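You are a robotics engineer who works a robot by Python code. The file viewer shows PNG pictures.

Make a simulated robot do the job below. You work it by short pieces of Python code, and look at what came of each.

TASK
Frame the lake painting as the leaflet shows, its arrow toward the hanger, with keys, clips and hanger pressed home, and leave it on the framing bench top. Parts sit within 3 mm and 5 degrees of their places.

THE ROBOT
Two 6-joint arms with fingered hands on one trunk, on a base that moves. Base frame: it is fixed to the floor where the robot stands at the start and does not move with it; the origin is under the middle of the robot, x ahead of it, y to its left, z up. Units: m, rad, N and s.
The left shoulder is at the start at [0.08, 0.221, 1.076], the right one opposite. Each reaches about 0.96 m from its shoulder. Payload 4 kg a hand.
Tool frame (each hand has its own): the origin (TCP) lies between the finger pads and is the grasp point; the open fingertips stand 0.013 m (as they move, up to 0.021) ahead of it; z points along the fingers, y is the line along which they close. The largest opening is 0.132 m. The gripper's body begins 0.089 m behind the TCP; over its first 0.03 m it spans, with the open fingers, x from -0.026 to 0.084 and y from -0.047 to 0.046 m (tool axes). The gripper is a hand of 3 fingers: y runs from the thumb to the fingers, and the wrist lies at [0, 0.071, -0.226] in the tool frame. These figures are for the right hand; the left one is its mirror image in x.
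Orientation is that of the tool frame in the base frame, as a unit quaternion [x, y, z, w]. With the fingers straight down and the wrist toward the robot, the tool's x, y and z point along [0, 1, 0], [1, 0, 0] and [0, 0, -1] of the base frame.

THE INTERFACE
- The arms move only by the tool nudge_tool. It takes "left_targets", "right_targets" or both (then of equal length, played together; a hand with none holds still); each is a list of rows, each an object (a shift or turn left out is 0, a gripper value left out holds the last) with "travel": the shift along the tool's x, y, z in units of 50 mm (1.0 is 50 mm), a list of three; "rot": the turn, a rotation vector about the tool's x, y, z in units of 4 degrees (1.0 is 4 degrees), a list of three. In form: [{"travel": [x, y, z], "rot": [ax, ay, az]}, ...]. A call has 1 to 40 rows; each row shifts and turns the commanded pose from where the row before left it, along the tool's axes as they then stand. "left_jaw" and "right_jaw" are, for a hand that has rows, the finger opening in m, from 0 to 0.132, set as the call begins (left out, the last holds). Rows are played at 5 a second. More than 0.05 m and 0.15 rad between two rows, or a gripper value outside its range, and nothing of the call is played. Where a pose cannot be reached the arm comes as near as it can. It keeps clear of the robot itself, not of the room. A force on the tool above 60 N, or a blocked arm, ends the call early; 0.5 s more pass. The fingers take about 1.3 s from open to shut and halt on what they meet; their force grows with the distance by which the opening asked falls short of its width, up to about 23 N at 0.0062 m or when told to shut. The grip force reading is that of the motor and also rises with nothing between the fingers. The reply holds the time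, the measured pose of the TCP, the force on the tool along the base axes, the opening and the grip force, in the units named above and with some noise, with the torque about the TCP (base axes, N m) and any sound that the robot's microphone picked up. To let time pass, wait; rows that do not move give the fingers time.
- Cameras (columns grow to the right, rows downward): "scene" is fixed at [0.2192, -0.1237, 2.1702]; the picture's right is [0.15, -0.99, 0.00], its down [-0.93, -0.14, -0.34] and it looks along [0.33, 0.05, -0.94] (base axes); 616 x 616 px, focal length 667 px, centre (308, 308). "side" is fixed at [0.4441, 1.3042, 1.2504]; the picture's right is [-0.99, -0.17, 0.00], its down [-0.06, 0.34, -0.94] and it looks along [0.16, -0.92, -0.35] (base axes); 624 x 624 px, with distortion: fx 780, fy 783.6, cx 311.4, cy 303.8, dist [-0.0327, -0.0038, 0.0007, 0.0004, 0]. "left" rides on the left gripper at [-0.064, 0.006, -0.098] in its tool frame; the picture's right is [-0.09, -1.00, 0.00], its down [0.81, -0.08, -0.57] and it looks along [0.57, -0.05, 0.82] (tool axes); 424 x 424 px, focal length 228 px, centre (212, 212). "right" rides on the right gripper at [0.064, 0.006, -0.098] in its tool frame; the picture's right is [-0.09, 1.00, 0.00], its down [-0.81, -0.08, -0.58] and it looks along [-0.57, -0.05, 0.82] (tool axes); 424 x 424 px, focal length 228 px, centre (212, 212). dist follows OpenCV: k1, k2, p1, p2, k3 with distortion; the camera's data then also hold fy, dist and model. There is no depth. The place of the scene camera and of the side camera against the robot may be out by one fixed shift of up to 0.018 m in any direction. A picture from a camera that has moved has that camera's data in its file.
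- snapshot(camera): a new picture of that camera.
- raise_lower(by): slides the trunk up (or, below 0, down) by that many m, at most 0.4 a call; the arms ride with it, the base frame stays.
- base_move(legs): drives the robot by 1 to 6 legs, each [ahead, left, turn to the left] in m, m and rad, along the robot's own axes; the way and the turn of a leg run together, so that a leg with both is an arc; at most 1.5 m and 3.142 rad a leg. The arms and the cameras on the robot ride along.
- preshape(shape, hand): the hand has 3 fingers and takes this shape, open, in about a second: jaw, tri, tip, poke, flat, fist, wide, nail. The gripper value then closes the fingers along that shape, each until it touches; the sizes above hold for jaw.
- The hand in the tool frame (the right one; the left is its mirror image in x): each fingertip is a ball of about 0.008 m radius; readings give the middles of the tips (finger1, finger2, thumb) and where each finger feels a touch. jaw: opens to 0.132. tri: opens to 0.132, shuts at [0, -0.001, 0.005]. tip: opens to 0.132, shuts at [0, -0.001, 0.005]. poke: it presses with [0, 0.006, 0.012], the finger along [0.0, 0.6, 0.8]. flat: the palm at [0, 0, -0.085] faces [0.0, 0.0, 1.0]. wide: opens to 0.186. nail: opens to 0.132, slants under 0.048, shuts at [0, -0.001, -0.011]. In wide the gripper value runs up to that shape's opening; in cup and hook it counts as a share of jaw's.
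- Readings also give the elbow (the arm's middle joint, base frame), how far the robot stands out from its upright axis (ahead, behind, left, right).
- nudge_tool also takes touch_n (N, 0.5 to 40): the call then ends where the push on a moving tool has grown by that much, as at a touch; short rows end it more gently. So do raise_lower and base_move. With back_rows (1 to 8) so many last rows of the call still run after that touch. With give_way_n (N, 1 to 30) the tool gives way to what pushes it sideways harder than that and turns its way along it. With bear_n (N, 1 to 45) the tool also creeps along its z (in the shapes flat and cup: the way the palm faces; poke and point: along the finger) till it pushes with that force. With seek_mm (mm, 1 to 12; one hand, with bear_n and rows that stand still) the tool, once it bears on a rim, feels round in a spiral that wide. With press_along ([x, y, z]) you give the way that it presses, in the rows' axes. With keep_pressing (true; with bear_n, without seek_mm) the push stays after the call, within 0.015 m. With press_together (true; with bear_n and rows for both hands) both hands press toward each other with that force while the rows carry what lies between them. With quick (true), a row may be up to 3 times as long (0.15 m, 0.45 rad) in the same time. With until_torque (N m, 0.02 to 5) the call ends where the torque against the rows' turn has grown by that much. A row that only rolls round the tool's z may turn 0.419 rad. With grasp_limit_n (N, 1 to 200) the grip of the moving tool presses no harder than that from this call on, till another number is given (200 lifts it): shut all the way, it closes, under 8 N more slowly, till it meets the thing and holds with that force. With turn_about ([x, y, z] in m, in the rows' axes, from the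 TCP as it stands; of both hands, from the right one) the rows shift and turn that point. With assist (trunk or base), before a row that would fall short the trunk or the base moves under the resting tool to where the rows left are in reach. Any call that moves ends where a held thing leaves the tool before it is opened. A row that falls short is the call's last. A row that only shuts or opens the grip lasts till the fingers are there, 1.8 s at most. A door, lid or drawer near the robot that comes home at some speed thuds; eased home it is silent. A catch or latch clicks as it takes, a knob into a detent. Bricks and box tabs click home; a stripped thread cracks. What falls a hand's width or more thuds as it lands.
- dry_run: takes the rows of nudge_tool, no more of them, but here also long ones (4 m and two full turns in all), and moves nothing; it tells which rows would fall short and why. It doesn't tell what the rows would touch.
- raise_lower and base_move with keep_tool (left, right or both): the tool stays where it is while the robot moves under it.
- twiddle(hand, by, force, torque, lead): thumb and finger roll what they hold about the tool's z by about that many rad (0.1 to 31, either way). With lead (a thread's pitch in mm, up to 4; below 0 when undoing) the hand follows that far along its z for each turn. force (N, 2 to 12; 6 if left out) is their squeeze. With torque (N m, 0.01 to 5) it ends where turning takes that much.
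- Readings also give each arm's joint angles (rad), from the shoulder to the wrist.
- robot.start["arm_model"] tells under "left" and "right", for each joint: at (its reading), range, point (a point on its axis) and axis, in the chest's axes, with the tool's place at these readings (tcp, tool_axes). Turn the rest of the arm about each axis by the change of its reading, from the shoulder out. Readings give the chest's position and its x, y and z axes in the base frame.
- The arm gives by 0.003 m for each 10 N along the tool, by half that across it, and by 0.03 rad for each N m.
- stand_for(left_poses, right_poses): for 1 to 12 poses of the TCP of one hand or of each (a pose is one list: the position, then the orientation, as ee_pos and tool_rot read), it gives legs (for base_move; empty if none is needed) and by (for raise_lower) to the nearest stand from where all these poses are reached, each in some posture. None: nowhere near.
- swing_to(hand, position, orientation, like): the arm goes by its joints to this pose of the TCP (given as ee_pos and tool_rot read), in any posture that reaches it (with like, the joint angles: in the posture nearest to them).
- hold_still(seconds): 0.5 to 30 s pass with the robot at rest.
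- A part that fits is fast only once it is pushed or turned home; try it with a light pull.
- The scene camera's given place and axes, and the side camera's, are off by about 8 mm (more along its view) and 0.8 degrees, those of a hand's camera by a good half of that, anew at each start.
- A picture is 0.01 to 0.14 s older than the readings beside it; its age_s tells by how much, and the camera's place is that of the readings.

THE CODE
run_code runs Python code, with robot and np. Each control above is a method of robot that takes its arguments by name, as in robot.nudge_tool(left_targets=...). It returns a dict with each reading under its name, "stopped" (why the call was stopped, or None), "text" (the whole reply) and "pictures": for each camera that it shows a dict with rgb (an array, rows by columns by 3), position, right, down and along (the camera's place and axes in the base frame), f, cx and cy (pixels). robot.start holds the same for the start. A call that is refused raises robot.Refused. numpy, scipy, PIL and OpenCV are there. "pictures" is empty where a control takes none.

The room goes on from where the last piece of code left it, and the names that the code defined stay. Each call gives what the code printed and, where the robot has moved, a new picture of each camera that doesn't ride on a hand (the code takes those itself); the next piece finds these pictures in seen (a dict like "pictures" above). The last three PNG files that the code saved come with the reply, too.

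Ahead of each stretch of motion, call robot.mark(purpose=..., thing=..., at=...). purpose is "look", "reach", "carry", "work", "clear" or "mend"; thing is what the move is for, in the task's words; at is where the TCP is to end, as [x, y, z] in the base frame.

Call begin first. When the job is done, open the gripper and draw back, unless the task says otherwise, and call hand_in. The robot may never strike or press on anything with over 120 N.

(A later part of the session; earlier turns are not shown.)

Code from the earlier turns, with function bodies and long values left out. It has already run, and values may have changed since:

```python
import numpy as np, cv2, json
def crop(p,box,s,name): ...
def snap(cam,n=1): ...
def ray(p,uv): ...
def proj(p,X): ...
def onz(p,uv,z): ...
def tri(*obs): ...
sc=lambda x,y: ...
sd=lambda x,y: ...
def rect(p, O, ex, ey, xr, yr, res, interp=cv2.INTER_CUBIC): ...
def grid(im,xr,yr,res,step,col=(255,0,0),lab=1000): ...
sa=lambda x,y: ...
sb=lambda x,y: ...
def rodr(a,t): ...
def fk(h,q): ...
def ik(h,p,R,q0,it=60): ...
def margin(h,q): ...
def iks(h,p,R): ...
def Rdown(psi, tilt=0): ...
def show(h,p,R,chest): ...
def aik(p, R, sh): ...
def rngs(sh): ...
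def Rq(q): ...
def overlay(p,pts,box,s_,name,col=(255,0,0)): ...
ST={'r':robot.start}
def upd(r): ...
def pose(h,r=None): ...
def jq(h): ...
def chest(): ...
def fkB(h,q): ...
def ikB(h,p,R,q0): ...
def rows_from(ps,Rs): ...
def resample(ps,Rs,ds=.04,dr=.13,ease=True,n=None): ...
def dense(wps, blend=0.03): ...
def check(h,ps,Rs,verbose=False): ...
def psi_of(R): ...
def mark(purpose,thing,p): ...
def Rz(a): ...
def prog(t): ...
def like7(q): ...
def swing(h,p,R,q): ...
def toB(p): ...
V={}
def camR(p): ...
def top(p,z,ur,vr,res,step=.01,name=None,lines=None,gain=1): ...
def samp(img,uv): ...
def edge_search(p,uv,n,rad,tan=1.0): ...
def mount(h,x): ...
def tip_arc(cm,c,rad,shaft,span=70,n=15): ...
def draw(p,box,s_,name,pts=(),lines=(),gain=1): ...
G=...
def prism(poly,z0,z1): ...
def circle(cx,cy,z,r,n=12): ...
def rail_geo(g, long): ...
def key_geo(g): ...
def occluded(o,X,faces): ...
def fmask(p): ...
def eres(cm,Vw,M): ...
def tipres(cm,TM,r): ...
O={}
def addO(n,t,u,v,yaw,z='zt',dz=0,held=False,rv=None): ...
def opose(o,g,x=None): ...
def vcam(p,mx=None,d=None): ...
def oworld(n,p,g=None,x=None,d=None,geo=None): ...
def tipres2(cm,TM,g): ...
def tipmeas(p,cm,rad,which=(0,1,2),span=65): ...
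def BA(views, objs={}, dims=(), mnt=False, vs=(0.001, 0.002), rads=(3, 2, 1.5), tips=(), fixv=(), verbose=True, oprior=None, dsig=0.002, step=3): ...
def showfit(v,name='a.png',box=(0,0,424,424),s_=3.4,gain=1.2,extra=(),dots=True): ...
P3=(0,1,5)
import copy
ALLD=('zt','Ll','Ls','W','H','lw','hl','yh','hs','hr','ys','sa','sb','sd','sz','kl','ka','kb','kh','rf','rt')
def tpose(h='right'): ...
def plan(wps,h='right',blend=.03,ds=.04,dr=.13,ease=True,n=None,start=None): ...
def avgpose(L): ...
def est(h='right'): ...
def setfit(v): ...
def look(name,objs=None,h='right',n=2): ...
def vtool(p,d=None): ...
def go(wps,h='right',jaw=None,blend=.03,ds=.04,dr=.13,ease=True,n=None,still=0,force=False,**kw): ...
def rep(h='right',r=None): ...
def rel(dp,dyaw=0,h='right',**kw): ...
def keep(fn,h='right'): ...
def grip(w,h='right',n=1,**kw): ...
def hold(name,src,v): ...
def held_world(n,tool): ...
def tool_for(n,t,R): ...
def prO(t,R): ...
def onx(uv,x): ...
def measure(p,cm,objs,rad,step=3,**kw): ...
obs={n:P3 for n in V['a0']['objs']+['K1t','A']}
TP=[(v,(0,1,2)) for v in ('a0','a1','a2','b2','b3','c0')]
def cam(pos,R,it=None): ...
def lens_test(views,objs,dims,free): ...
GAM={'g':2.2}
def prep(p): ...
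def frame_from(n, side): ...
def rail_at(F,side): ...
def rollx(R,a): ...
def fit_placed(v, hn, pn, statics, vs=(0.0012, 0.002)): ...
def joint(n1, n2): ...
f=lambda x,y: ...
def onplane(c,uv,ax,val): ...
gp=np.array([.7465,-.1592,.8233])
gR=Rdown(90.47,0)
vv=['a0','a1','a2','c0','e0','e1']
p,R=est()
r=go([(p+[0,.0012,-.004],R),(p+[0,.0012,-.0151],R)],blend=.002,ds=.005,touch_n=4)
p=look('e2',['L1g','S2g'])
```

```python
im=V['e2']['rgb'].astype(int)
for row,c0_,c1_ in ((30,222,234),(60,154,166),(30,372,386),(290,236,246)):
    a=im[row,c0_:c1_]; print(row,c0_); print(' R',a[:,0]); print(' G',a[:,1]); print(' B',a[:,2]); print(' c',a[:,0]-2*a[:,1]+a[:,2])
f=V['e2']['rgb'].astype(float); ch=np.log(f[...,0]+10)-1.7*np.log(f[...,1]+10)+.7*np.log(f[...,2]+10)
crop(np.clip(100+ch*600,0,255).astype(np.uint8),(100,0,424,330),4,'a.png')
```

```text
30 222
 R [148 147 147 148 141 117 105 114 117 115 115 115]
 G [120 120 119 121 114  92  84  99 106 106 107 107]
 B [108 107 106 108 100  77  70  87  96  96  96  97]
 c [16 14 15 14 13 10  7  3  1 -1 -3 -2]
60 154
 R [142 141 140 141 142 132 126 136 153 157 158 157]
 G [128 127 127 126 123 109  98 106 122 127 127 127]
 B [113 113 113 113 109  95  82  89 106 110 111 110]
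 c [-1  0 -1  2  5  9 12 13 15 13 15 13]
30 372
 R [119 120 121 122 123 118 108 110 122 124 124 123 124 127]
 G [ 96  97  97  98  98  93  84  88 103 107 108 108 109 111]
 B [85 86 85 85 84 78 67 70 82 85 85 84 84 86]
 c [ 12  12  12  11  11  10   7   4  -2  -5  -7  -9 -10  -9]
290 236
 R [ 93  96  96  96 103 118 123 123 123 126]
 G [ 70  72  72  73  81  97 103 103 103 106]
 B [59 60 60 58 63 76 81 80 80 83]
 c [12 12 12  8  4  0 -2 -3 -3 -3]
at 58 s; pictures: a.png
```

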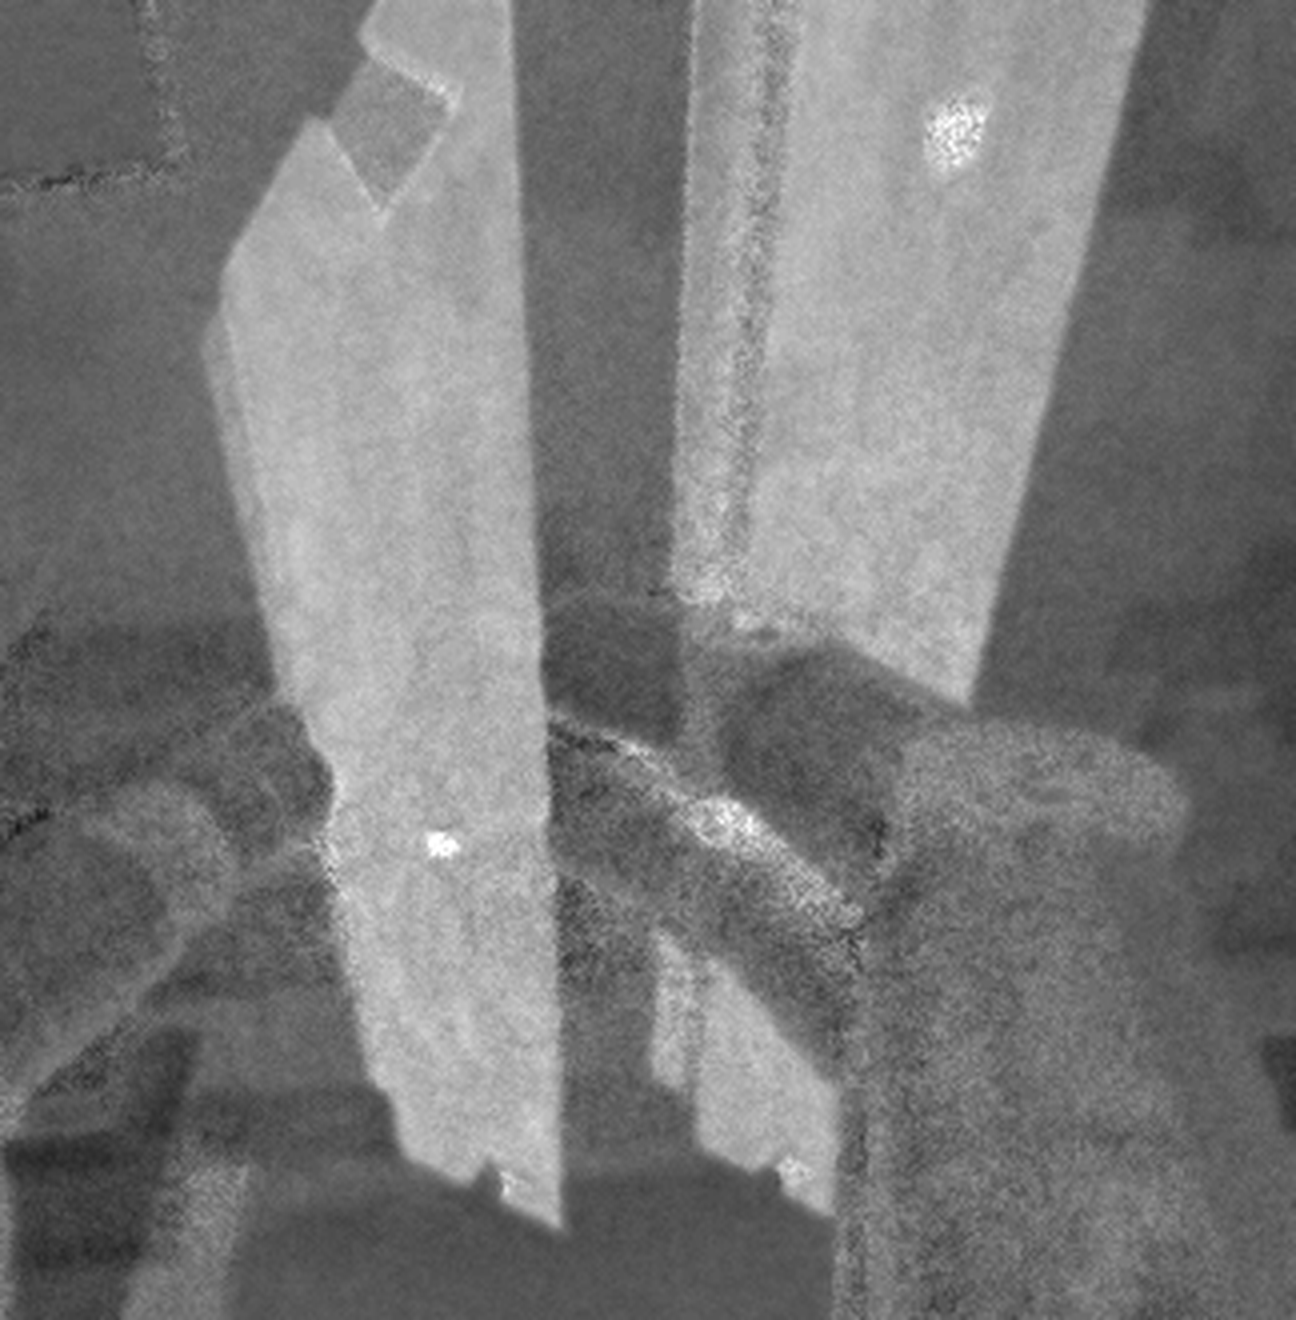

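```python
from scipy.ndimage import spline_filter
def chroma(p):
    if 'ch' not in p:
        f=p['rgb'].astype(float); c=spline_filter((f[...,0]-1.9*f[...,1]+.9*f[...,2])*4,3)/3**.5; p['ch']={'imf%.1f'%GAM['g']:np.stack([c]*3,-1)}
    return p['ch']
def measure(p,cm,objs,rad,step=3,gmin=2.5,sep=3.0):
    faces=[Vw[f] for Vw,E,F in objs.values() for f in F]; S=[]; names=list(objs)
    rfaces=[Vw[f] for nm,(Vw,E,F) in objs.items() if O[nm]['t'] in ('L','S') for f in F]
    for k,(nm,(Vw,E,F)) in enumerate(objs.items()):
        zz=(Vw-cm['position'])@cm['along']; uv=proj(cm,Vw)
        for e,(i,j) in enumerate(E):
            if zz[i]<.02 or zz[j]<.02: continue
            d=uv[j]-uv[i];l=np.linalg.norm(d)
            if l<.5: continue
            small=np.linalg.norm(Vw[i]-Vw[j])<.002
            if l<4 and not small: continue
            n=min(120,max(1,int((l-3)/step)+1)); s=np.array([.5]) if n==1 else np.linspace(2/l,1-2/l,n)
            t=s*zz[i]/(s*zz[i]+(1-s)*zz[j])
            for tt in t: S.append((k,i,j,tt,*(Vw[i]*(1-tt)+Vw[j]*tt),-d[1]/l,d[0]/l,small,e))
    if not S: return {}
    S=np.array(S,float);uv=np.atleast_2d(proj(cm,S[:,4:7]));ok=(uv>4).all(1)&(uv<420).all(1);S=S[ok];uv=uv[ok]
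    ok=~fmask(p)[uv[:,1].astype(int),uv[:,0].astype(int)]&~occluded(cm['position'],S[:,4:7],faces);S=S[ok];uv=uv[ok]
    if not len(S): return {}
    n=S[:,7:9]; israil=np.array([O[names[int(k)]]['t'] in ('L','S') for k in S[:,0]])
    def hit(q):
        d=np.c_[(q-212)/cm['f'],np.ones(len(q))]@np.stack([cm['right'],cm['down'],cm['along']]); return occluded(cm['position'],cm['position']+d*2,rfaces)
    sil=israil&(hit(uv+n*.15)!=hit(uv-n*.15))&(hit(uv+n*3)!=hit(uv-n*3))&(not p.get('nosil',False))
    dd=uv[None]-uv[:,None];dn=np.abs((dd*n[:,None]).sum(2));dt=np.abs(dd[...,0]*n[:,None,1]-dd[...,1]*n[:,None,0])
    par=np.abs(n@n.T)>.9;oth=((S[:,0][:,None]!=S[:,0])|(S[:,10][:,None]!=S[:,10]))&(S[:,9][:,None]==0)
    ok=~((dn<sep)&(dt<step*.6)&par&oth).any(1)|sil
    D=S[:,4:7]-cm['position']; ok&=~(israil&(S[:,9]>0)&(np.hypot(D[:,0],D[:,1])<.2*np.abs(D[:,2])))
    S=S[ok];uv=uv[ok];n=n[ok];sil=sil[ok];israil=israil[ok]
    if not len(S): return {}
    m,g=edge_search(p,uv,n,rad,.7);w=np.clip(g/12,0,1)*(g>gmin)*np.where(israil,np.where(S[:,9]>0,.7,.5),1)
    if sil.any():
        m2,g2=edge_search(chroma(p),uv[sil],n[sil],rad,1.0); m[sil]=m2; w[sil]=np.clip(g2/14,0,1)*(g2>5)
    out={}
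    for k,nm in enumerate(objs):
        s=(S[:,0]==k)&(w>0)
        if s.any(): out[nm]=(S[s,1].astype(int),S[s,2].astype(int),S[s,3][:,None],m[s],n[s],w[s])
    return out
for v in ('e0','e1'): V[v]['d']=np.array([.0005,0,0,0,0,0.])
for v in ('c0','e0','e1'): V[v]['objs']=['L1t','S2t','K2t','K3t','K1t']+(['S1t'] if v=='c0' else [])
BA(['a0','a1','a2','c0','b2','b3','e0','e1'],obs,dims=ALLD+('zb',),mnt=True,tips=TP+[('e0',(0,1,2))],rads=(4,3,2,1.5),vs=(.0007,.0015),dsig=.01)
showfit('e1','a.png',(100,0,400,310),4.5);
```

```text
mount [-5.9232  2.0476 -1.0292 -5.9064 -5.1153  4.7011] +- [0.19 0.26 0.33 0.92 1.04 2.01]
{'zt': '807.69+-0.80', 'Ll': '238.43+-0.89', 'Ls': '188.11+-0.71', 'W': '27.73+-0.10', 'H': '14.80+-0.14', 'lw': '6.38+-0.04', 'hl': '2.81+-0.17', 'yh': '14.05+-0.08', 'hs': '48.34+-0.21', 'hr': '2.63+-0.04', 'ys': '14.92+-0.07', 'sa': '3.27+-0.11', 'sb': '6.08+-0.12', 'sd': '9.29+-0.08', 'sz': '11.03+-0.25', 'kl': '9.12+-0.06', 'ka': '3.00+-0.10', 'kb': '5.76+-0.10', 'kh': '9.47+-0.27', 'rf': '8.01+-0.14', 'rt': '8.85+-0.15', 'zb': '800.54+-0.88'}
L2t [605.35 -64.93   0.  ] [ 0.    0.   90.07] +- [0.33 0.47 2.1 ]
L1t [737.34 -95.38   0.  ] [  0.     0.   179.78] +- [0.48 0.33 2.06]
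S1t [743.29 -74.12   0.  ] [0.   0.   0.48] +- [0.5  0.35 2.14]
S2t [ 759.18 -143.19    0.  ] [  0.     0.   180.27] +- [0.53 0.36 2.16]
K4t [640.88   6.69   0.  ] [ 0.    0.   -0.56] +- [ 0.38  0.63 15.33]
K3t [691.23   7.35   0.  ] [ 0.    0.   -7.64] +- [0.42 0.57 8.31]
K2t [781.39 -11.1    0.  ] [  0.     0.   -14.16] +- [ 0.68  0.54 22.15]
K1t [836.75  -8.05   0.  ] [ 0.    0.   -2.47] +- [ 0.9   0.58 27.26]
A [766.66 230.22   0.  ] [ 0.    0.   90.17] +- [0.52 0.64 2.33]
a0 d [-0.42 -0.4  -0.24] [-0.02 -0.03  0.08] {'L2t': (250, 0.26), 'L1t': (312, 0.17), 'S1t': (158, 0.17), 'S2t': (147, 0.14), 'K4t': (12, 0.09), 'K3t': (12, 0.11), 'K2t': (12, 0.17)}
a1 d [-0.53 -0.12 -0.19] [0.01 0.06 0.02] {'L2t': (277, 0.19), 'L1t': (198, 0.16), 'S1t': (154, 0.14), 'S2t': (64, 0.15), 'K4t': (18, 0.16), 'K3t': (2, 0.19), 'K2t': (13, 0.26)}
a2 d [1.17 0.71 0.06] [-0.   -0.02 -0.01] {'L2t': (256, 0.24), 'L1t': (164, 0.14), 'S1t': (101, 0.18), 'K4t': (22, 0.05), 'K3t': (3, 0.62)}
c0 d [-0.36  0.22 -0.14] [-0.03 -0.13  0.01] {'L1t': (198, 0.2), 'S2t': (224, 0.12), 'K3t': (41, 0.16), 'K1t': (16, 0.12), 'S1t': (282, 0.18)}
b2 d [-0.11 -0.04  0.11] [ 0.02 -0.05 -0.02] {'A': (269, 0.27)}
b3 d [ 0.11  0.05 -0.13] [ 0.   -0.01  0.02] {'A': (249, 0.2)}
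e0 d [-0.1   0.63  1.04] [ 0.04  0.07 -0.03] {'L1t': (230, 0.14), 'S2t': (234, 0.18), 'K2t': (14, 0.07), 'K3t': (15, 0.13)}
e1 d [ 0.23 -1.04 -0.55] [ 0.06  0.09 -0.06] {'L1t': (220, 0.19), 'S2t': (275, 0.24), 'K1t': (3, 0.32)}
tips 0.5046554607441982
at 58 s; pictures: a.png
```

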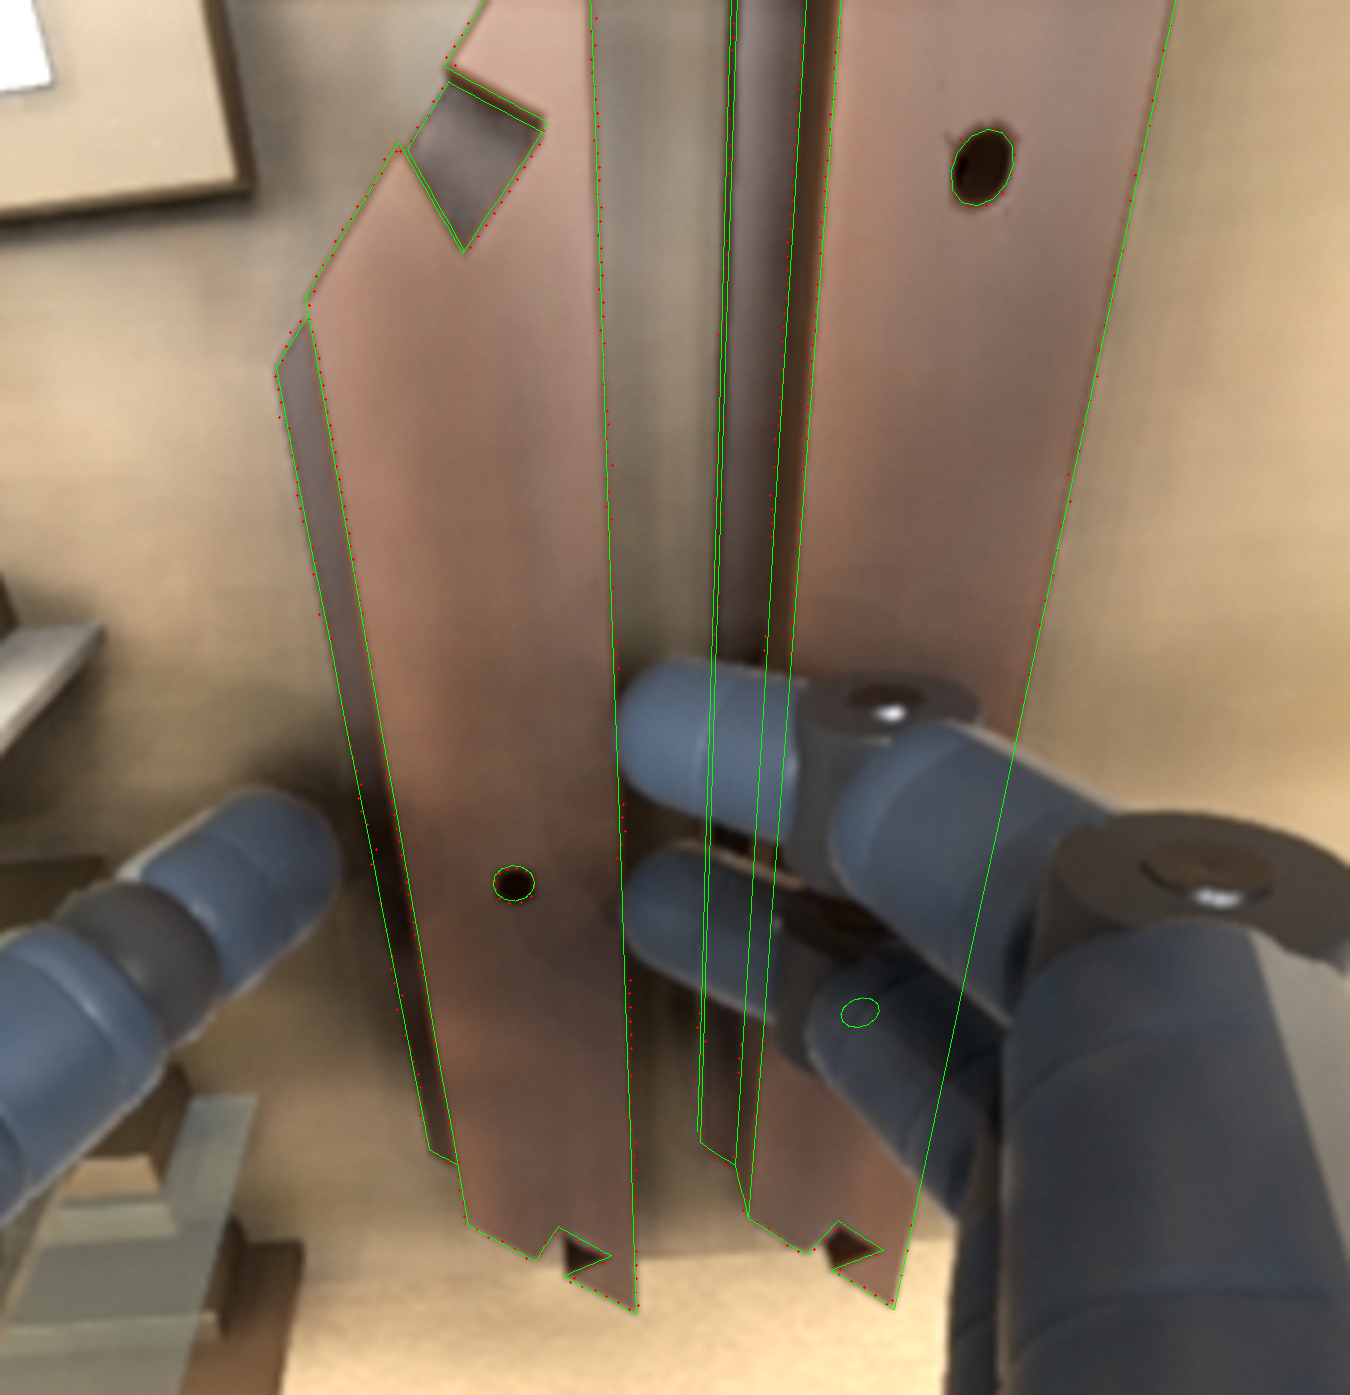

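```python
import inspect
def measure(p,cm,objs,rad,step=3,gmin=2.5,sep=3.0):
    faces=[Vw[f] for Vw,E,F in objs.values() for f in F]; S=[]; names=list(objs)
    rfaces=[Vw[f] for nm,(Vw,E,F) in objs.items() if O[nm]['t'] in ('L','S') for f in F]
    for k,(nm,(Vw,E,F)) in enumerate(objs.items()):
        zz=(Vw-cm['position'])@cm['along']; uv=proj(cm,Vw)
        for e,(i,j) in enumerate(E):
            if zz[i]<.02 or zz[j]<.02: continue
            d=uv[j]-uv[i];l=np.linalg.norm(d)
            if l<.5: continue
            small=np.linalg.norm(Vw[i]-Vw[j])<.002
            if l<4 and not small: continue
            n=min(120,max(1,int((l-3)/step)+1)); s=np.array([.5]) if n==1 else np.linspace(2/l,1-2/l,n)
            t=s*zz[i]/(s*zz[i]+(1-s)*zz[j])
            for tt in t: S.append((k,i,j,tt,*(Vw[i]*(1-tt)+Vw[j]*tt),-d[1]/l,d[0]/l,small,e))
    if not S: return {}
    S=np.array(S,float);uv=np.atleast_2d(proj(cm,S[:,4:7]));ok=(uv>4).all(1)&(uv<420).all(1);S=S[ok];uv=uv[ok]
    ok=~fmask(p)[uv[:,1].astype(int),uv[:,0].astype(int)]&~occluded(cm['position'],S[:,4:7],faces);S=S[ok];uv=uv[ok]
    if not len(S): return {}
    n=S[:,7:9]; israil=np.array([O[names[int(k)]]['t'] in ('L','S') for k in S[:,0]])
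    def hit(q):
        d=np.c_[(q-212)/cm['f'],np.ones(len(q))]@np.stack([cm['right'],cm['down'],cm['along']]); return occluded(cm['position'],cm['position']+d*2,rfaces)
    topv=lambda a:(a<12)|((a>=16)&(a<20))
    sil=israil&topv(S[:,1])&topv(S[:,2])&((S[:,1]<12)==(S[:,2]<12))&(hit(uv+n*.15)!=hit(uv-n*.15))&(hit(uv+n*3)!=hit(uv-n*3))&(not p.get('nosil',False))
    dd=uv[None]-uv[:,None];dn=np.abs((dd*n[:,None]).sum(2));dt=np.abs(dd[...,0]*n[:,None,1]-dd[...,1]*n[:,None,0])
    par=np.abs(n@n.T)>.9;oth=((S[:,0][:,None]!=S[:,0])|(S[:,10][:,None]!=S[:,10]))&(S[:,9][:,None]==0)
    ok=~((dn<sep)&(dt<step*.6)&par&oth).any(1)|sil
    D=S[:,4:7]-cm['position']; ok&=~(israil&(S[:,9]>0)&(np.hypot(D[:,0],D[:,1])<.2*np.abs(D[:,2])))
    S=S[ok];uv=uv[ok];n=n[ok];sil=sil[ok];israil=israil[ok]
    if not len(S): return {}
    m,g=edge_search(p,uv,n,rad,.7);w=np.clip(g/12,0,1)*(g>gmin)*np.where(israil,np.where(S[:,9]>0,.8,.6),1)
    if sil.any():
        m2,g2=edge_search(chroma(p),uv[sil],n[sil],rad,1.0); m[sil]=m2; w[sil]=np.clip(g2/14,0,1)*(g2>5)
    out={}
    for k,nm in enumerate(objs):
        s=(S[:,0]==k)&(w>0)
        if s.any(): out[nm]=(S[s,1].astype(int),S[s,2].astype(int),S[s,3][:,None],m[s],n[s],w[s])
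    return out
G.update(H=.016,hl=.005,zt=G['zt']-.0012,zb=G['zb']-.0012,kh=.0107,lw=.0066)
BA(['a0','a1','a2','c0','b2','b3','e0','e1'],obs,dims=ALLD+('zb',),mnt=True,tips=TP+[('e0',(0,1,2))],rads=(3,2,1.5),vs=(.0007,.0015),dsig=.01)
O['S2g']['x'][:]=O['S2t']['x']+[0,-.001,0,.02,0,0]; O['L1g']['x'][:]=O['L1t']['x']+[0,.003,0,0,0,0]; V['e2']['d']=np.zeros(6)
BA(['e2'],{'S2g':range(6),'L1g':P3},vs=(.001,.002),rads=(8,6,4,3,2,1.5),oprior={'L1g':[.0005,.003,1,1,1,.02]}); showfit('e2','a.png',(100,0,400,320),4.5);
```

```text
mount [-5.9908  2.0472 -1.1671 -6.1236 -4.5827  5.1605] +- [0.19 0.26 0.33 0.92 1.   2.  ]
{'zt': '806.63+-0.80', 'Ll': '238.37+-0.88', 'Ls': '188.13+-0.71', 'W': '27.71+-0.10', 'H': '16.02+-0.11', 'lw': '6.45+-0.04', 'hl': '3.91+-0.15', 'yh': '14.04+-0.07', 'hs': '48.34+-0.20', 'hr': '2.62+-0.04', 'ys': '14.89+-0.07', 'sa': '3.26+-0.10', 'sb': '6.06+-0.10', 'sd': '9.28+-0.07', 'sz': '10.98+-0.20', 'kl': '9.14+-0.06', 'ka': '3.01+-0.10', 'kb': '5.76+-0.10', 'kh': '10.49+-0.26', 'rf': '7.95+-0.14', 'rt': '8.81+-0.15', 'zb': '799.27+-0.88'}
L2t [605.36 -64.97   0.  ] [ 0.    0.   90.08] +- [0.33 0.46 2.1 ]
L1t [737.3  -95.41   0.  ] [  0.     0.   179.79] +- [0.47 0.33 2.05]
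S1t [743.17 -74.21   0.  ] [0.   0.   0.44] +- [0.5  0.35 2.13]
S2t [ 759.16 -143.15    0.  ] [  0.     0.   180.32] +- [0.53 0.36 2.13]
K4t [640.96   6.79   0.  ] [ 0.    0.   -0.61] +- [ 0.38  0.63 15.34]
K3t [691.27   7.4    0.  ] [ 0.    0.   -7.68] +- [0.42 0.57 8.25]
K2t [781.5 -11.1   0. ] [  0.     0.   -14.03] +- [ 0.68  0.54 22.05]
K1t [836.72  -8.15   0.  ] [ 0.    0.   -2.84] +- [ 0.89  0.58 28.05]
A [766.69 230.29   0.  ] [ 0.    0.   90.15] +- [0.52 0.63 2.31]
a0 d [-0.32 -0.33 -0.23] [-0.01 -0.04  0.1 ] {'L2t': (190, 0.3), 'L1t': (227, 0.15), 'S1t': (97, 0.14), 'S2t': (157, 0.09), 'K4t': (12, 0.1), 'K3t': (12, 0.12), 'K2t': (12, 0.17)}
a1 d [-0.51 -0.08 -0.2 ] [0.02 0.06 0.03] {'L2t': (277, 0.19), 'L1t': (158, 0.11), 'S1t': (143, 0.1), 'S2t': (88, 0.08), 'K4t': (18, 0.15), 'K3t': (2, 0.18), 'K2t': (13, 0.24)}
a2 d [1.13 0.68 0.13] [-0.02 -0.02 -0.04] {'L2t': (256, 0.23), 'L1t': (181, 0.09), 'S1t': (104, 0.09), 'K4t': (22, 0.06), 'K3t': (2, 0.39)}
c0 d [-0.34  0.15 -0.16] [-0.02 -0.1  -0.01] {'L1t': (233, 0.15), 'S2t': (237, 0.06), 'K3t': (41, 0.16), 'K1t': (16, 0.11), 'S1t': (282, 0.2)}
b2 d [-0.12 -0.05  0.04] [ 0.02 -0.06 -0.02] {'A': (268, 0.26)}
b3 d [ 0.12  0.05 -0.04] [-0.   -0.02  0.02] {'A': (248, 0.21)}
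e0 d [-0.11  0.59  1.01] [ 0.01  0.06 -0.04] {'L1t': (229, 0.18), 'S2t': (254, 0.1), 'K2t': (14, 0.07), 'K3t': (15, 0.12)}
e1 d [ 0.16 -1.02 -0.55] [ 0.07  0.08 -0.02] {'L1t': (164, 0.18), 'S2t': (278, 0.27), 'K1t': (5, 0.56)}
tips 0.49985460775529555
S2g [ 759.04 -143.88    0.45] [  0.37  -0.03 180.28] +- [0.47 0.95 0.27 5.87 2.84 2.08]
L1g [737.2  -92.36   0.  ] [  0.     0.   180.31] +- [0.45 0.95 2.36]
e2 d [ 0.39 -0.02 -0.13] [ 0.01 -0.04 -0.01] {'L1g': (138, 0.1), 'S2g': (260, 0.24)}
at 58 s; pictures: a.png
```

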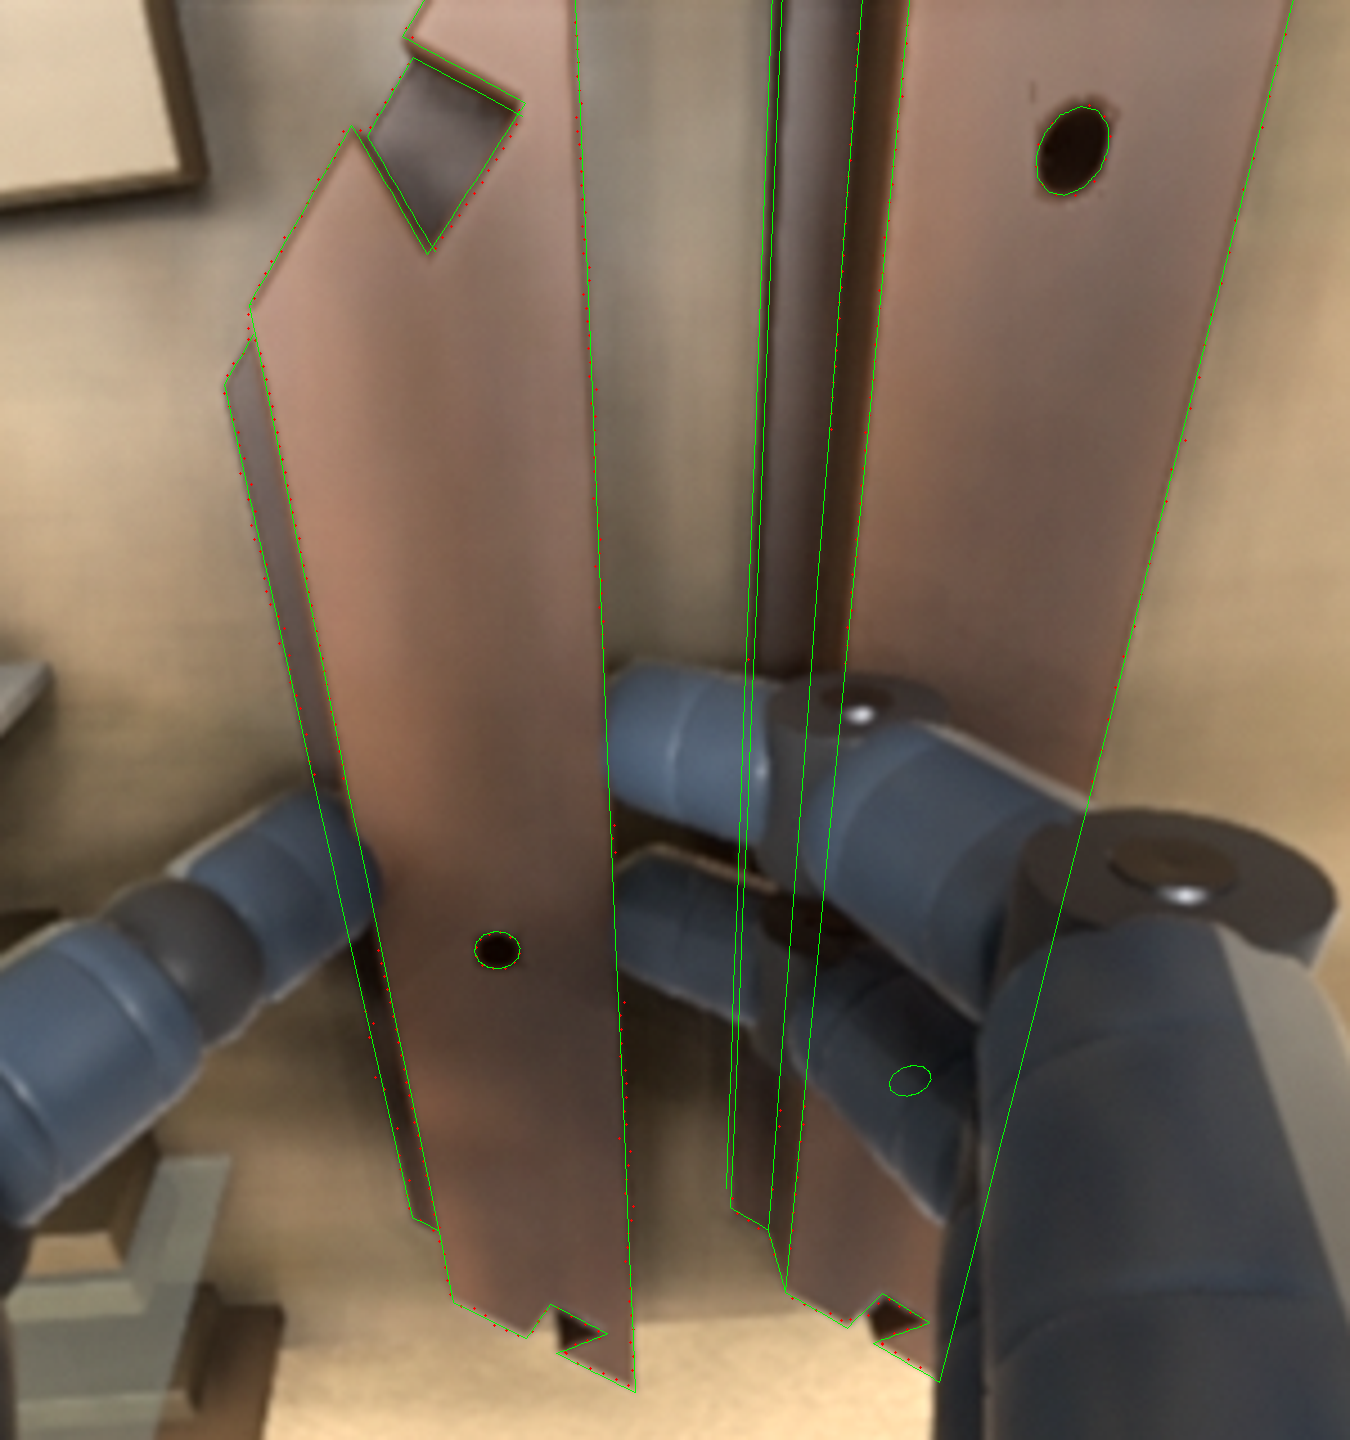

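```python
setfit('e2'); hold('S2h','S2g','e2'); O['L1t']['x']=O['L1g']['x'].copy()
O['B']['x'][2:5]=0; V['d3']['d']=np.zeros(6); O['B']['x'][1]-=.001
BA(['d3'],{'B':P3},vs=(.001,.002),rads=(4,3,2,1.5)); joint('A','B')
Fu,Fv=.6726,.230
poses={'S2put':([Fu-.012,Fv+.105,.816],(90,),0),'L1pick':([.737,-.106,.824],(270,),3),'L1put':([Fu-.08,Fv,.816],(0,),3),
'key1':([.837,-.008,.82],(0,90,180,270),0),'key4':([.641,.007,.82],(0,90,180,270),0),
'kFL':([Fu+.079,Fv+.104,.825],(45,135,225,315),0),'kNR':([Fu-.079,Fv-.104,.825],(45,135,225,315),0),'kFR':([Fu+.079,Fv-.104,.825],(45,135,225,315),0),'kNL':([Fu-.079,Fv+.104,.825],(45,135,225,315),0)}
for sh in ((.34,.04),(.34,.10),(.34,.16)): rngs(sh)
```

```text
B [672.53 111.68   0.  ] [ 0.    0.   -0.14] +- [0.28 0.28 1.81]
d3 d [-0.58 -1.03  0.92] [-0.01  0.09 -0.02] {'A': (116, 0.12), 'B': (263, 0.26)}
A B gap -0.05 shear 0.52 angle -0.30 d [-0.34  0.4   0.  ]
shoulder (0.34, 0.04)
  S2put        90: 1.43-1.56   
  L1pick      270: 1.37-1.58   
  L1put         0: 1.48-1.58   
  key1          0: 1.44-1.48      90: 1.21-1.56     180: 1.52-1.58     270: 1.26-1.54   
  key4          0: 1.52-1.58      90: 1.28-1.58     180: 1.44-1.58     270: 1.34-1.58   
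  kFL          45: 1.44-1.47     135: 1.19-1.56     225: 1.32-1.58     315: 1.28-1.54   
  kNR          45: 1.52-1.58     135: 1.21-1.58     225: 1.13-1.58     315: 1.43-1.58   
  kFR          45: 1.47-1.58     135: 1.14-1.58     225: 1.10-1.58     315: 1.42-1.58   
  kNL          45: 1.51-1.58     135: 1.32-1.58     225: -             315: 1.28-1.58   
shoulder (0.34, 0.1)
  S2put        90: 1.43-1.58   
  L1pick      270: 1.38-1.58   
  L1put         0: 1.49-1.58   
  key1          0: 1.43-1.46      90: 1.17-1.56     180: 1.19-1.58     270: 1.29-1.53   
  key4          0: 1.52-1.58      90: 1.23-1.58     180: 1.12-1.58     270: 1.39-1.58   
  kFL          45: 1.46-1.51     135: 1.18-1.58     225: 1.12-1.58     315: 1.33-1.56   
  kNR          45: 1.50-1.58     135: 1.18-1.58     225: 1.15-1.58     315: 1.47-1.58   
  kFR          45: 1.46-1.58     135: 1.12-1.58     225: 1.11-1.58     315: 1.45-1.58   
  kNL          45: 1.52-1.58     135: 1.30-1.58     225: -             315: 1.32-1.58   
shoulder (0.34, 0.16)
  S2put        90: 1.42-1.58   
  L1pick      270: 1.39-1.55   
  L1put         0: 1.50-1.58   
  key1          0: 1.41-1.44      90: 1.12-1.55     180: 1.10-1.58     270: 1.31-1.50   
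  key4          0: 1.50-1.58      90: 1.19-1.58     180: 1.12-1.58     270: 1.42-1.58   
  kFL          45: 1.47-1.55     135: 1.17-1.58     225: 1.10-1.58     315: 1.37-1.58   
  kNR          45: 1.47-1.58     135: 1.15-1.58     225: 1.18-1.58     315: 1.50-1.58   
  kFR          45: 1.45-1.58     135: 1.11-1.58     225: 1.13-1.58     315: 1.47-1.58   
  kNL          45: 1.53-1.58     135: 1.27-1.58     225: 1.24-1.58     315: 1.36-1.58
at 58 s; pictures: none, as the robot has not moved
```

```python
e=est(); mark('carry','second short rail',[.661,.335,.818])
r=upd(robot.raise_lower(by=.04)); rep()
r=upd(robot.base_move(legs=[[0,.21,0]])); rep(); print(chest()); print(est()[0])
t,R=rail_at(frame_from('A',0),3); print(prO(t,R))
tp,tR=tool_for('S2h',t+[-.006,.002,.005],R)
go([(tp+[-.006,0,.035],tR),(tp,tR)],still=3)
p=look('f0',['S2h','A','B']); BA(['f0'],{'S2h':range(6)},vs=(.002,.003),rads=(7,5,4,3,2,1.5))
print(prO(*held_world('S2h',vtool(p)))); showfit('f0','a.png');
```

```text
t 59.7 right p [ 0.748  -0.1587  0.8645] psi 90.3 F [ 1.1  0.3 -0.6] w 0.0248 grip 12.1 stopped None
    {'right_touch': [[0.0108, 0.0146, 0.0048], [-0.0122, 0.0148, 0.0051], [-0.0001, -0.0138, 0.0048]]}
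t 62.3 right p [0.75   0.0502 0.8645] psi 90.3 F [-0.1 -0.2 -0.8] w 0.0236 grip 12.3 stopped None
    {'right_touch': [[0.0115, 0.0147, 0.0055], [-0.0127, 0.0147, 0.0057], [-0.0007, -0.0142, 0.0051]]}
(array([0.2628, 0.2884, 1.5096]), array([[ 1.    ,  0.0039,  0.0018],
       [-0.0039,  1.    ,  0.    ],
       [-0.0018, -0.    ,  1.    ]]))
[0.748  0.0505 0.8642]
[672.3  349.23 799.27] yaw -179.85 tilt [-0.  0.]
check right rows 10 min margins [1.04 1.22 1.03 2.17 0.04 1.55] ik err 0.0000 max dq 0.12 end q [-0.83  0.28  1.07 -0.48 -1.87 -0.77]
t 65.0 right p [0.6554 0.3355 0.8213] psi 90.3 F [ 0.3 -0.1 -0.5] w 0.0238 grip 12.0 stopped None
    {'right_touch': [[0.0114, 0.0139, 0.0052], [-0.0121, 0.0155, 0.0054], [0.0003, -0.0127, 0.0036]]}
   cam [0.6531 0.3356 0.8211] err mm [-1.3 -0.5  0.1] deg [ 0.03 -0.31  0.14]
S2h [-11.86  14.61  19.43] [ 0.56  1.37 -0.39] +- [0.06 0.08 0.19 5.49 2.71 0.72]
f0 d [-2.74  1.27  1.72] [ 0.05 -0.   -0.06] {'S2h': (260, 0.21), 'A': (230, 0.24)}
[663.23 351.74 803.35] yaw -179.46 tilt [-0.5   1.24]
at 65 s; pictures: scene, side, a.png
```

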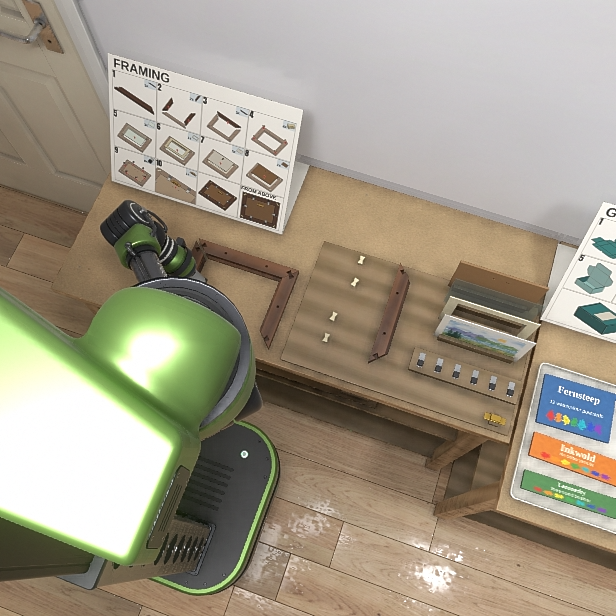

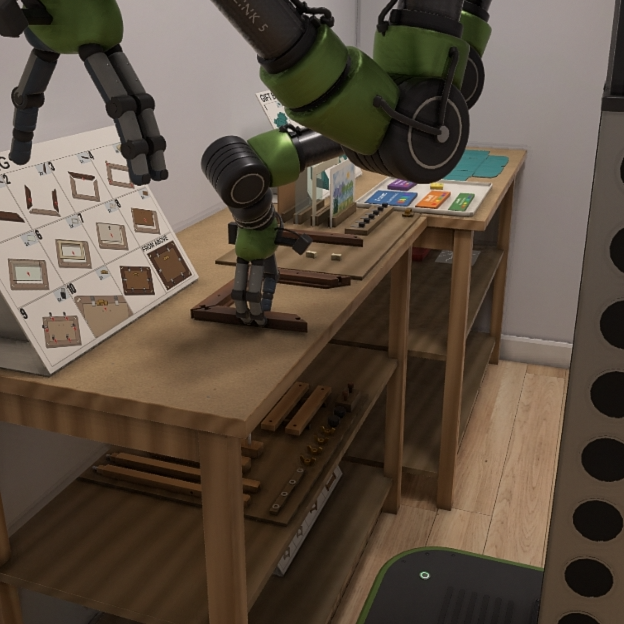

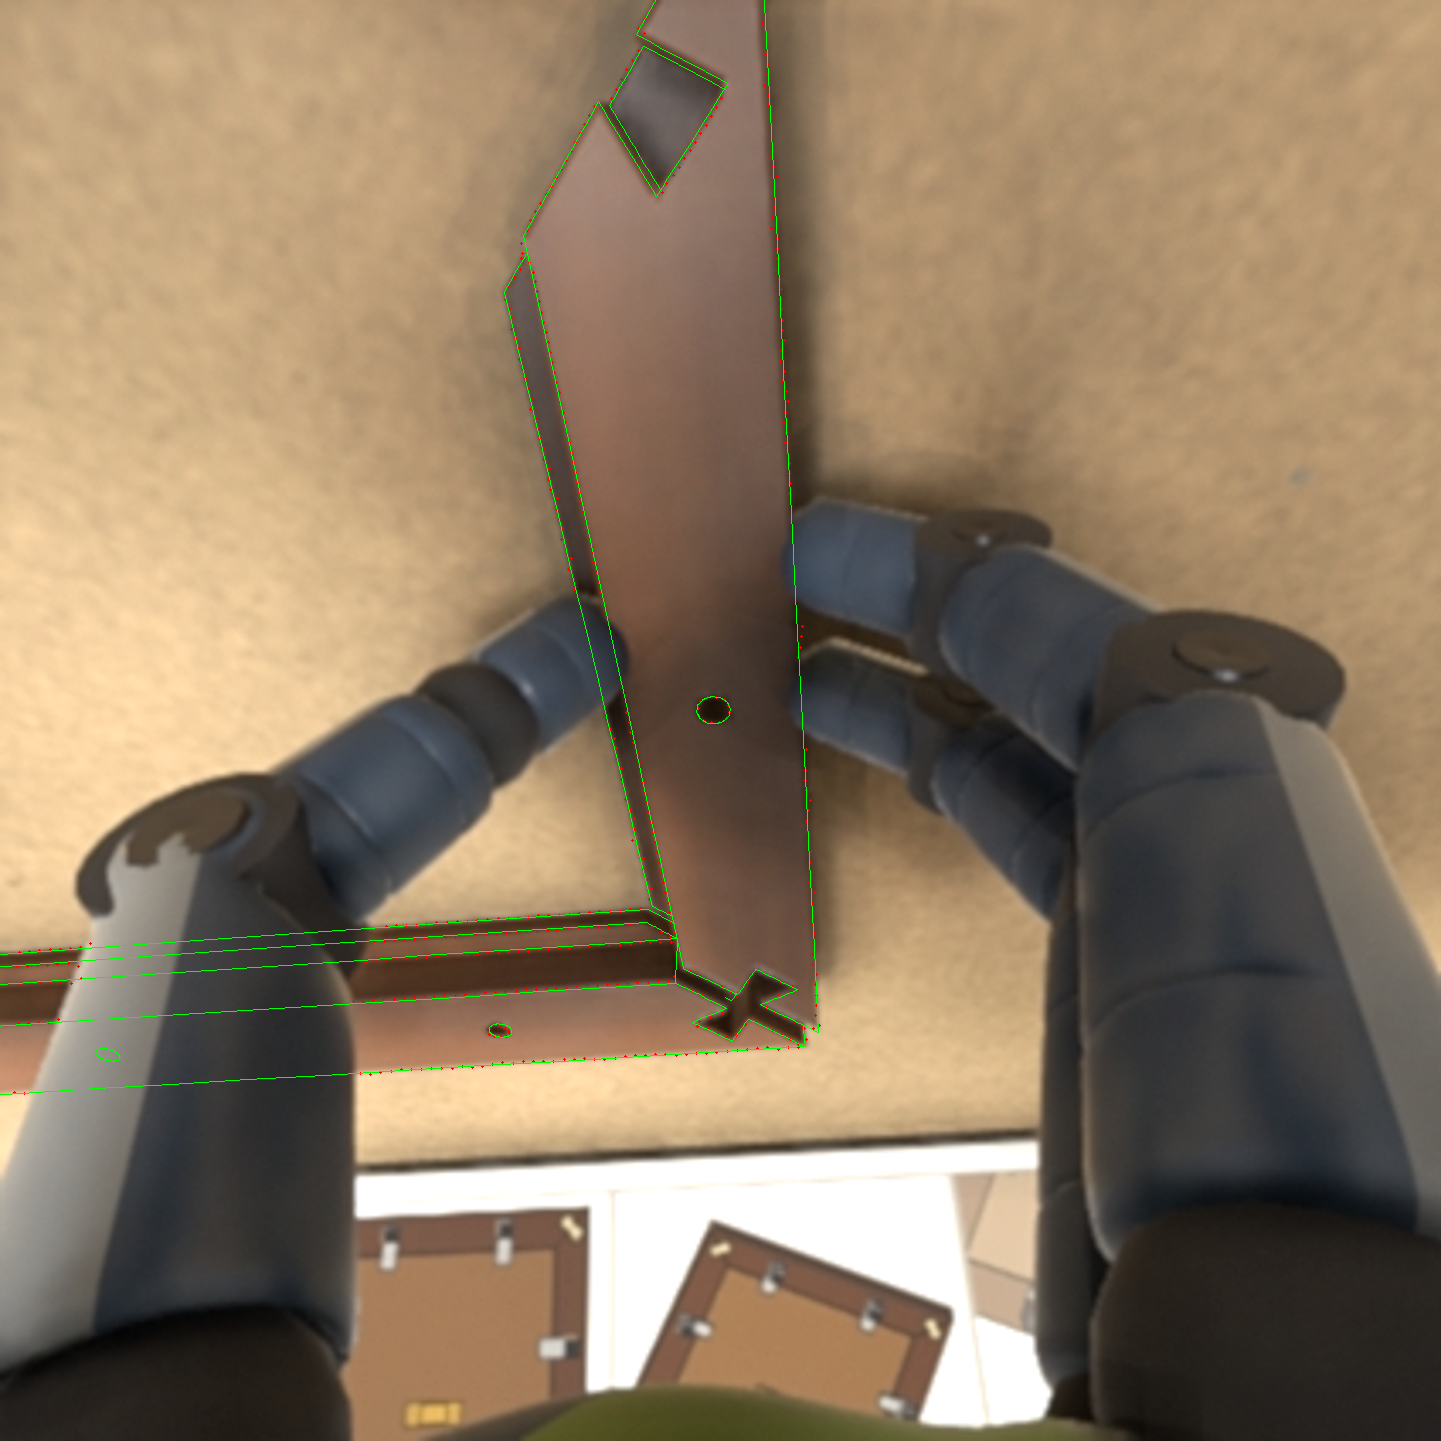

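```python
setfit('f0'); th_,Rh=held_world('S2h',est()); p,R=est()
t,Rt=rail_at(frame_from('A',0),3)
dyaw=np.degrees(np.arctan2(Rt[1,0],Rt[0,0])-np.arctan2(Rh[1,0],Rh[0,0])); R2=Rz(dyaw)@R
dp=t+[-.0025,.0003,0]-th_; print(dp,dyaw)
go([(p+dp*[1,1,0]+[0,0,-.001],R2),(p+dp+[0,0,-.003],R2)],blend=.001,ds=.0015,ease=False,touch_n=3,still=1)
fit_placed('f1','S2h','C',['A']); joint('A','C'); print(prO(t,Rt))
showfit('f1','a.png',(90,230,270,340),8); draw(V['f1'],(170,255,270,325),12,'b.png',gain=1.4);
```

```text
[ 0.0066 -0.0022 -0.0041] -0.3827714457474533
check right rows 9 min margins [1.04 1.42 1.01 2.38 0.13 2.23] ik err 0.0000 max dq 0.01 end q [-0.82  0.28  1.05 -0.48 -1.85 -0.76]
t 67.2 right p [0.662  0.3355 0.819 ] psi 89.7 F [-0.3  0.1  0.6] w 0.0238 grip 12.0 stopped stopped in row 9 (right hand): the force on the tool changed by as much as was asked; the commanded pose now lies on the row's line, as far along as the tool got
    {'right_touch': [[0.0117, 0.0137, 0.0055], [-0.0116, 0.0139, 0.0032], [-0.0001, -0.0134, 0.0046]], 'stopped in row 9 (right hand)': "the force on the tool changed by as much as was asked; the commanded pose now lies on the row's line, as far along as the tool got"}
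   cam [0.6617 0.3353 0.8181] err mm [3.8 0.4 2.3] deg [-0.08 -0.03 -0.03]
free [670.91 350.13 800.8 ] yaw -179.86 tilt [ 0.18 -0.2 ]
C [672.01 349.81   0.23] [  -0.05   -0.1  -179.89] +- [0.33 0.29 0.18 3.16 2.71 1.79]
f1 d [-2.08  0.03  0.32] [-0.06 -0.14 -0.05] {'C': (252, 0.27), 'A': (217, 0.3)}
A C gap 0.61 shear -0.14 angle -0.05 d [-0.33  0.53  0.38]
[672.3  349.23 799.27] yaw -179.85 tilt [-0.  0.]
at 67 s; pictures: scene, side, a.png, b.png
```

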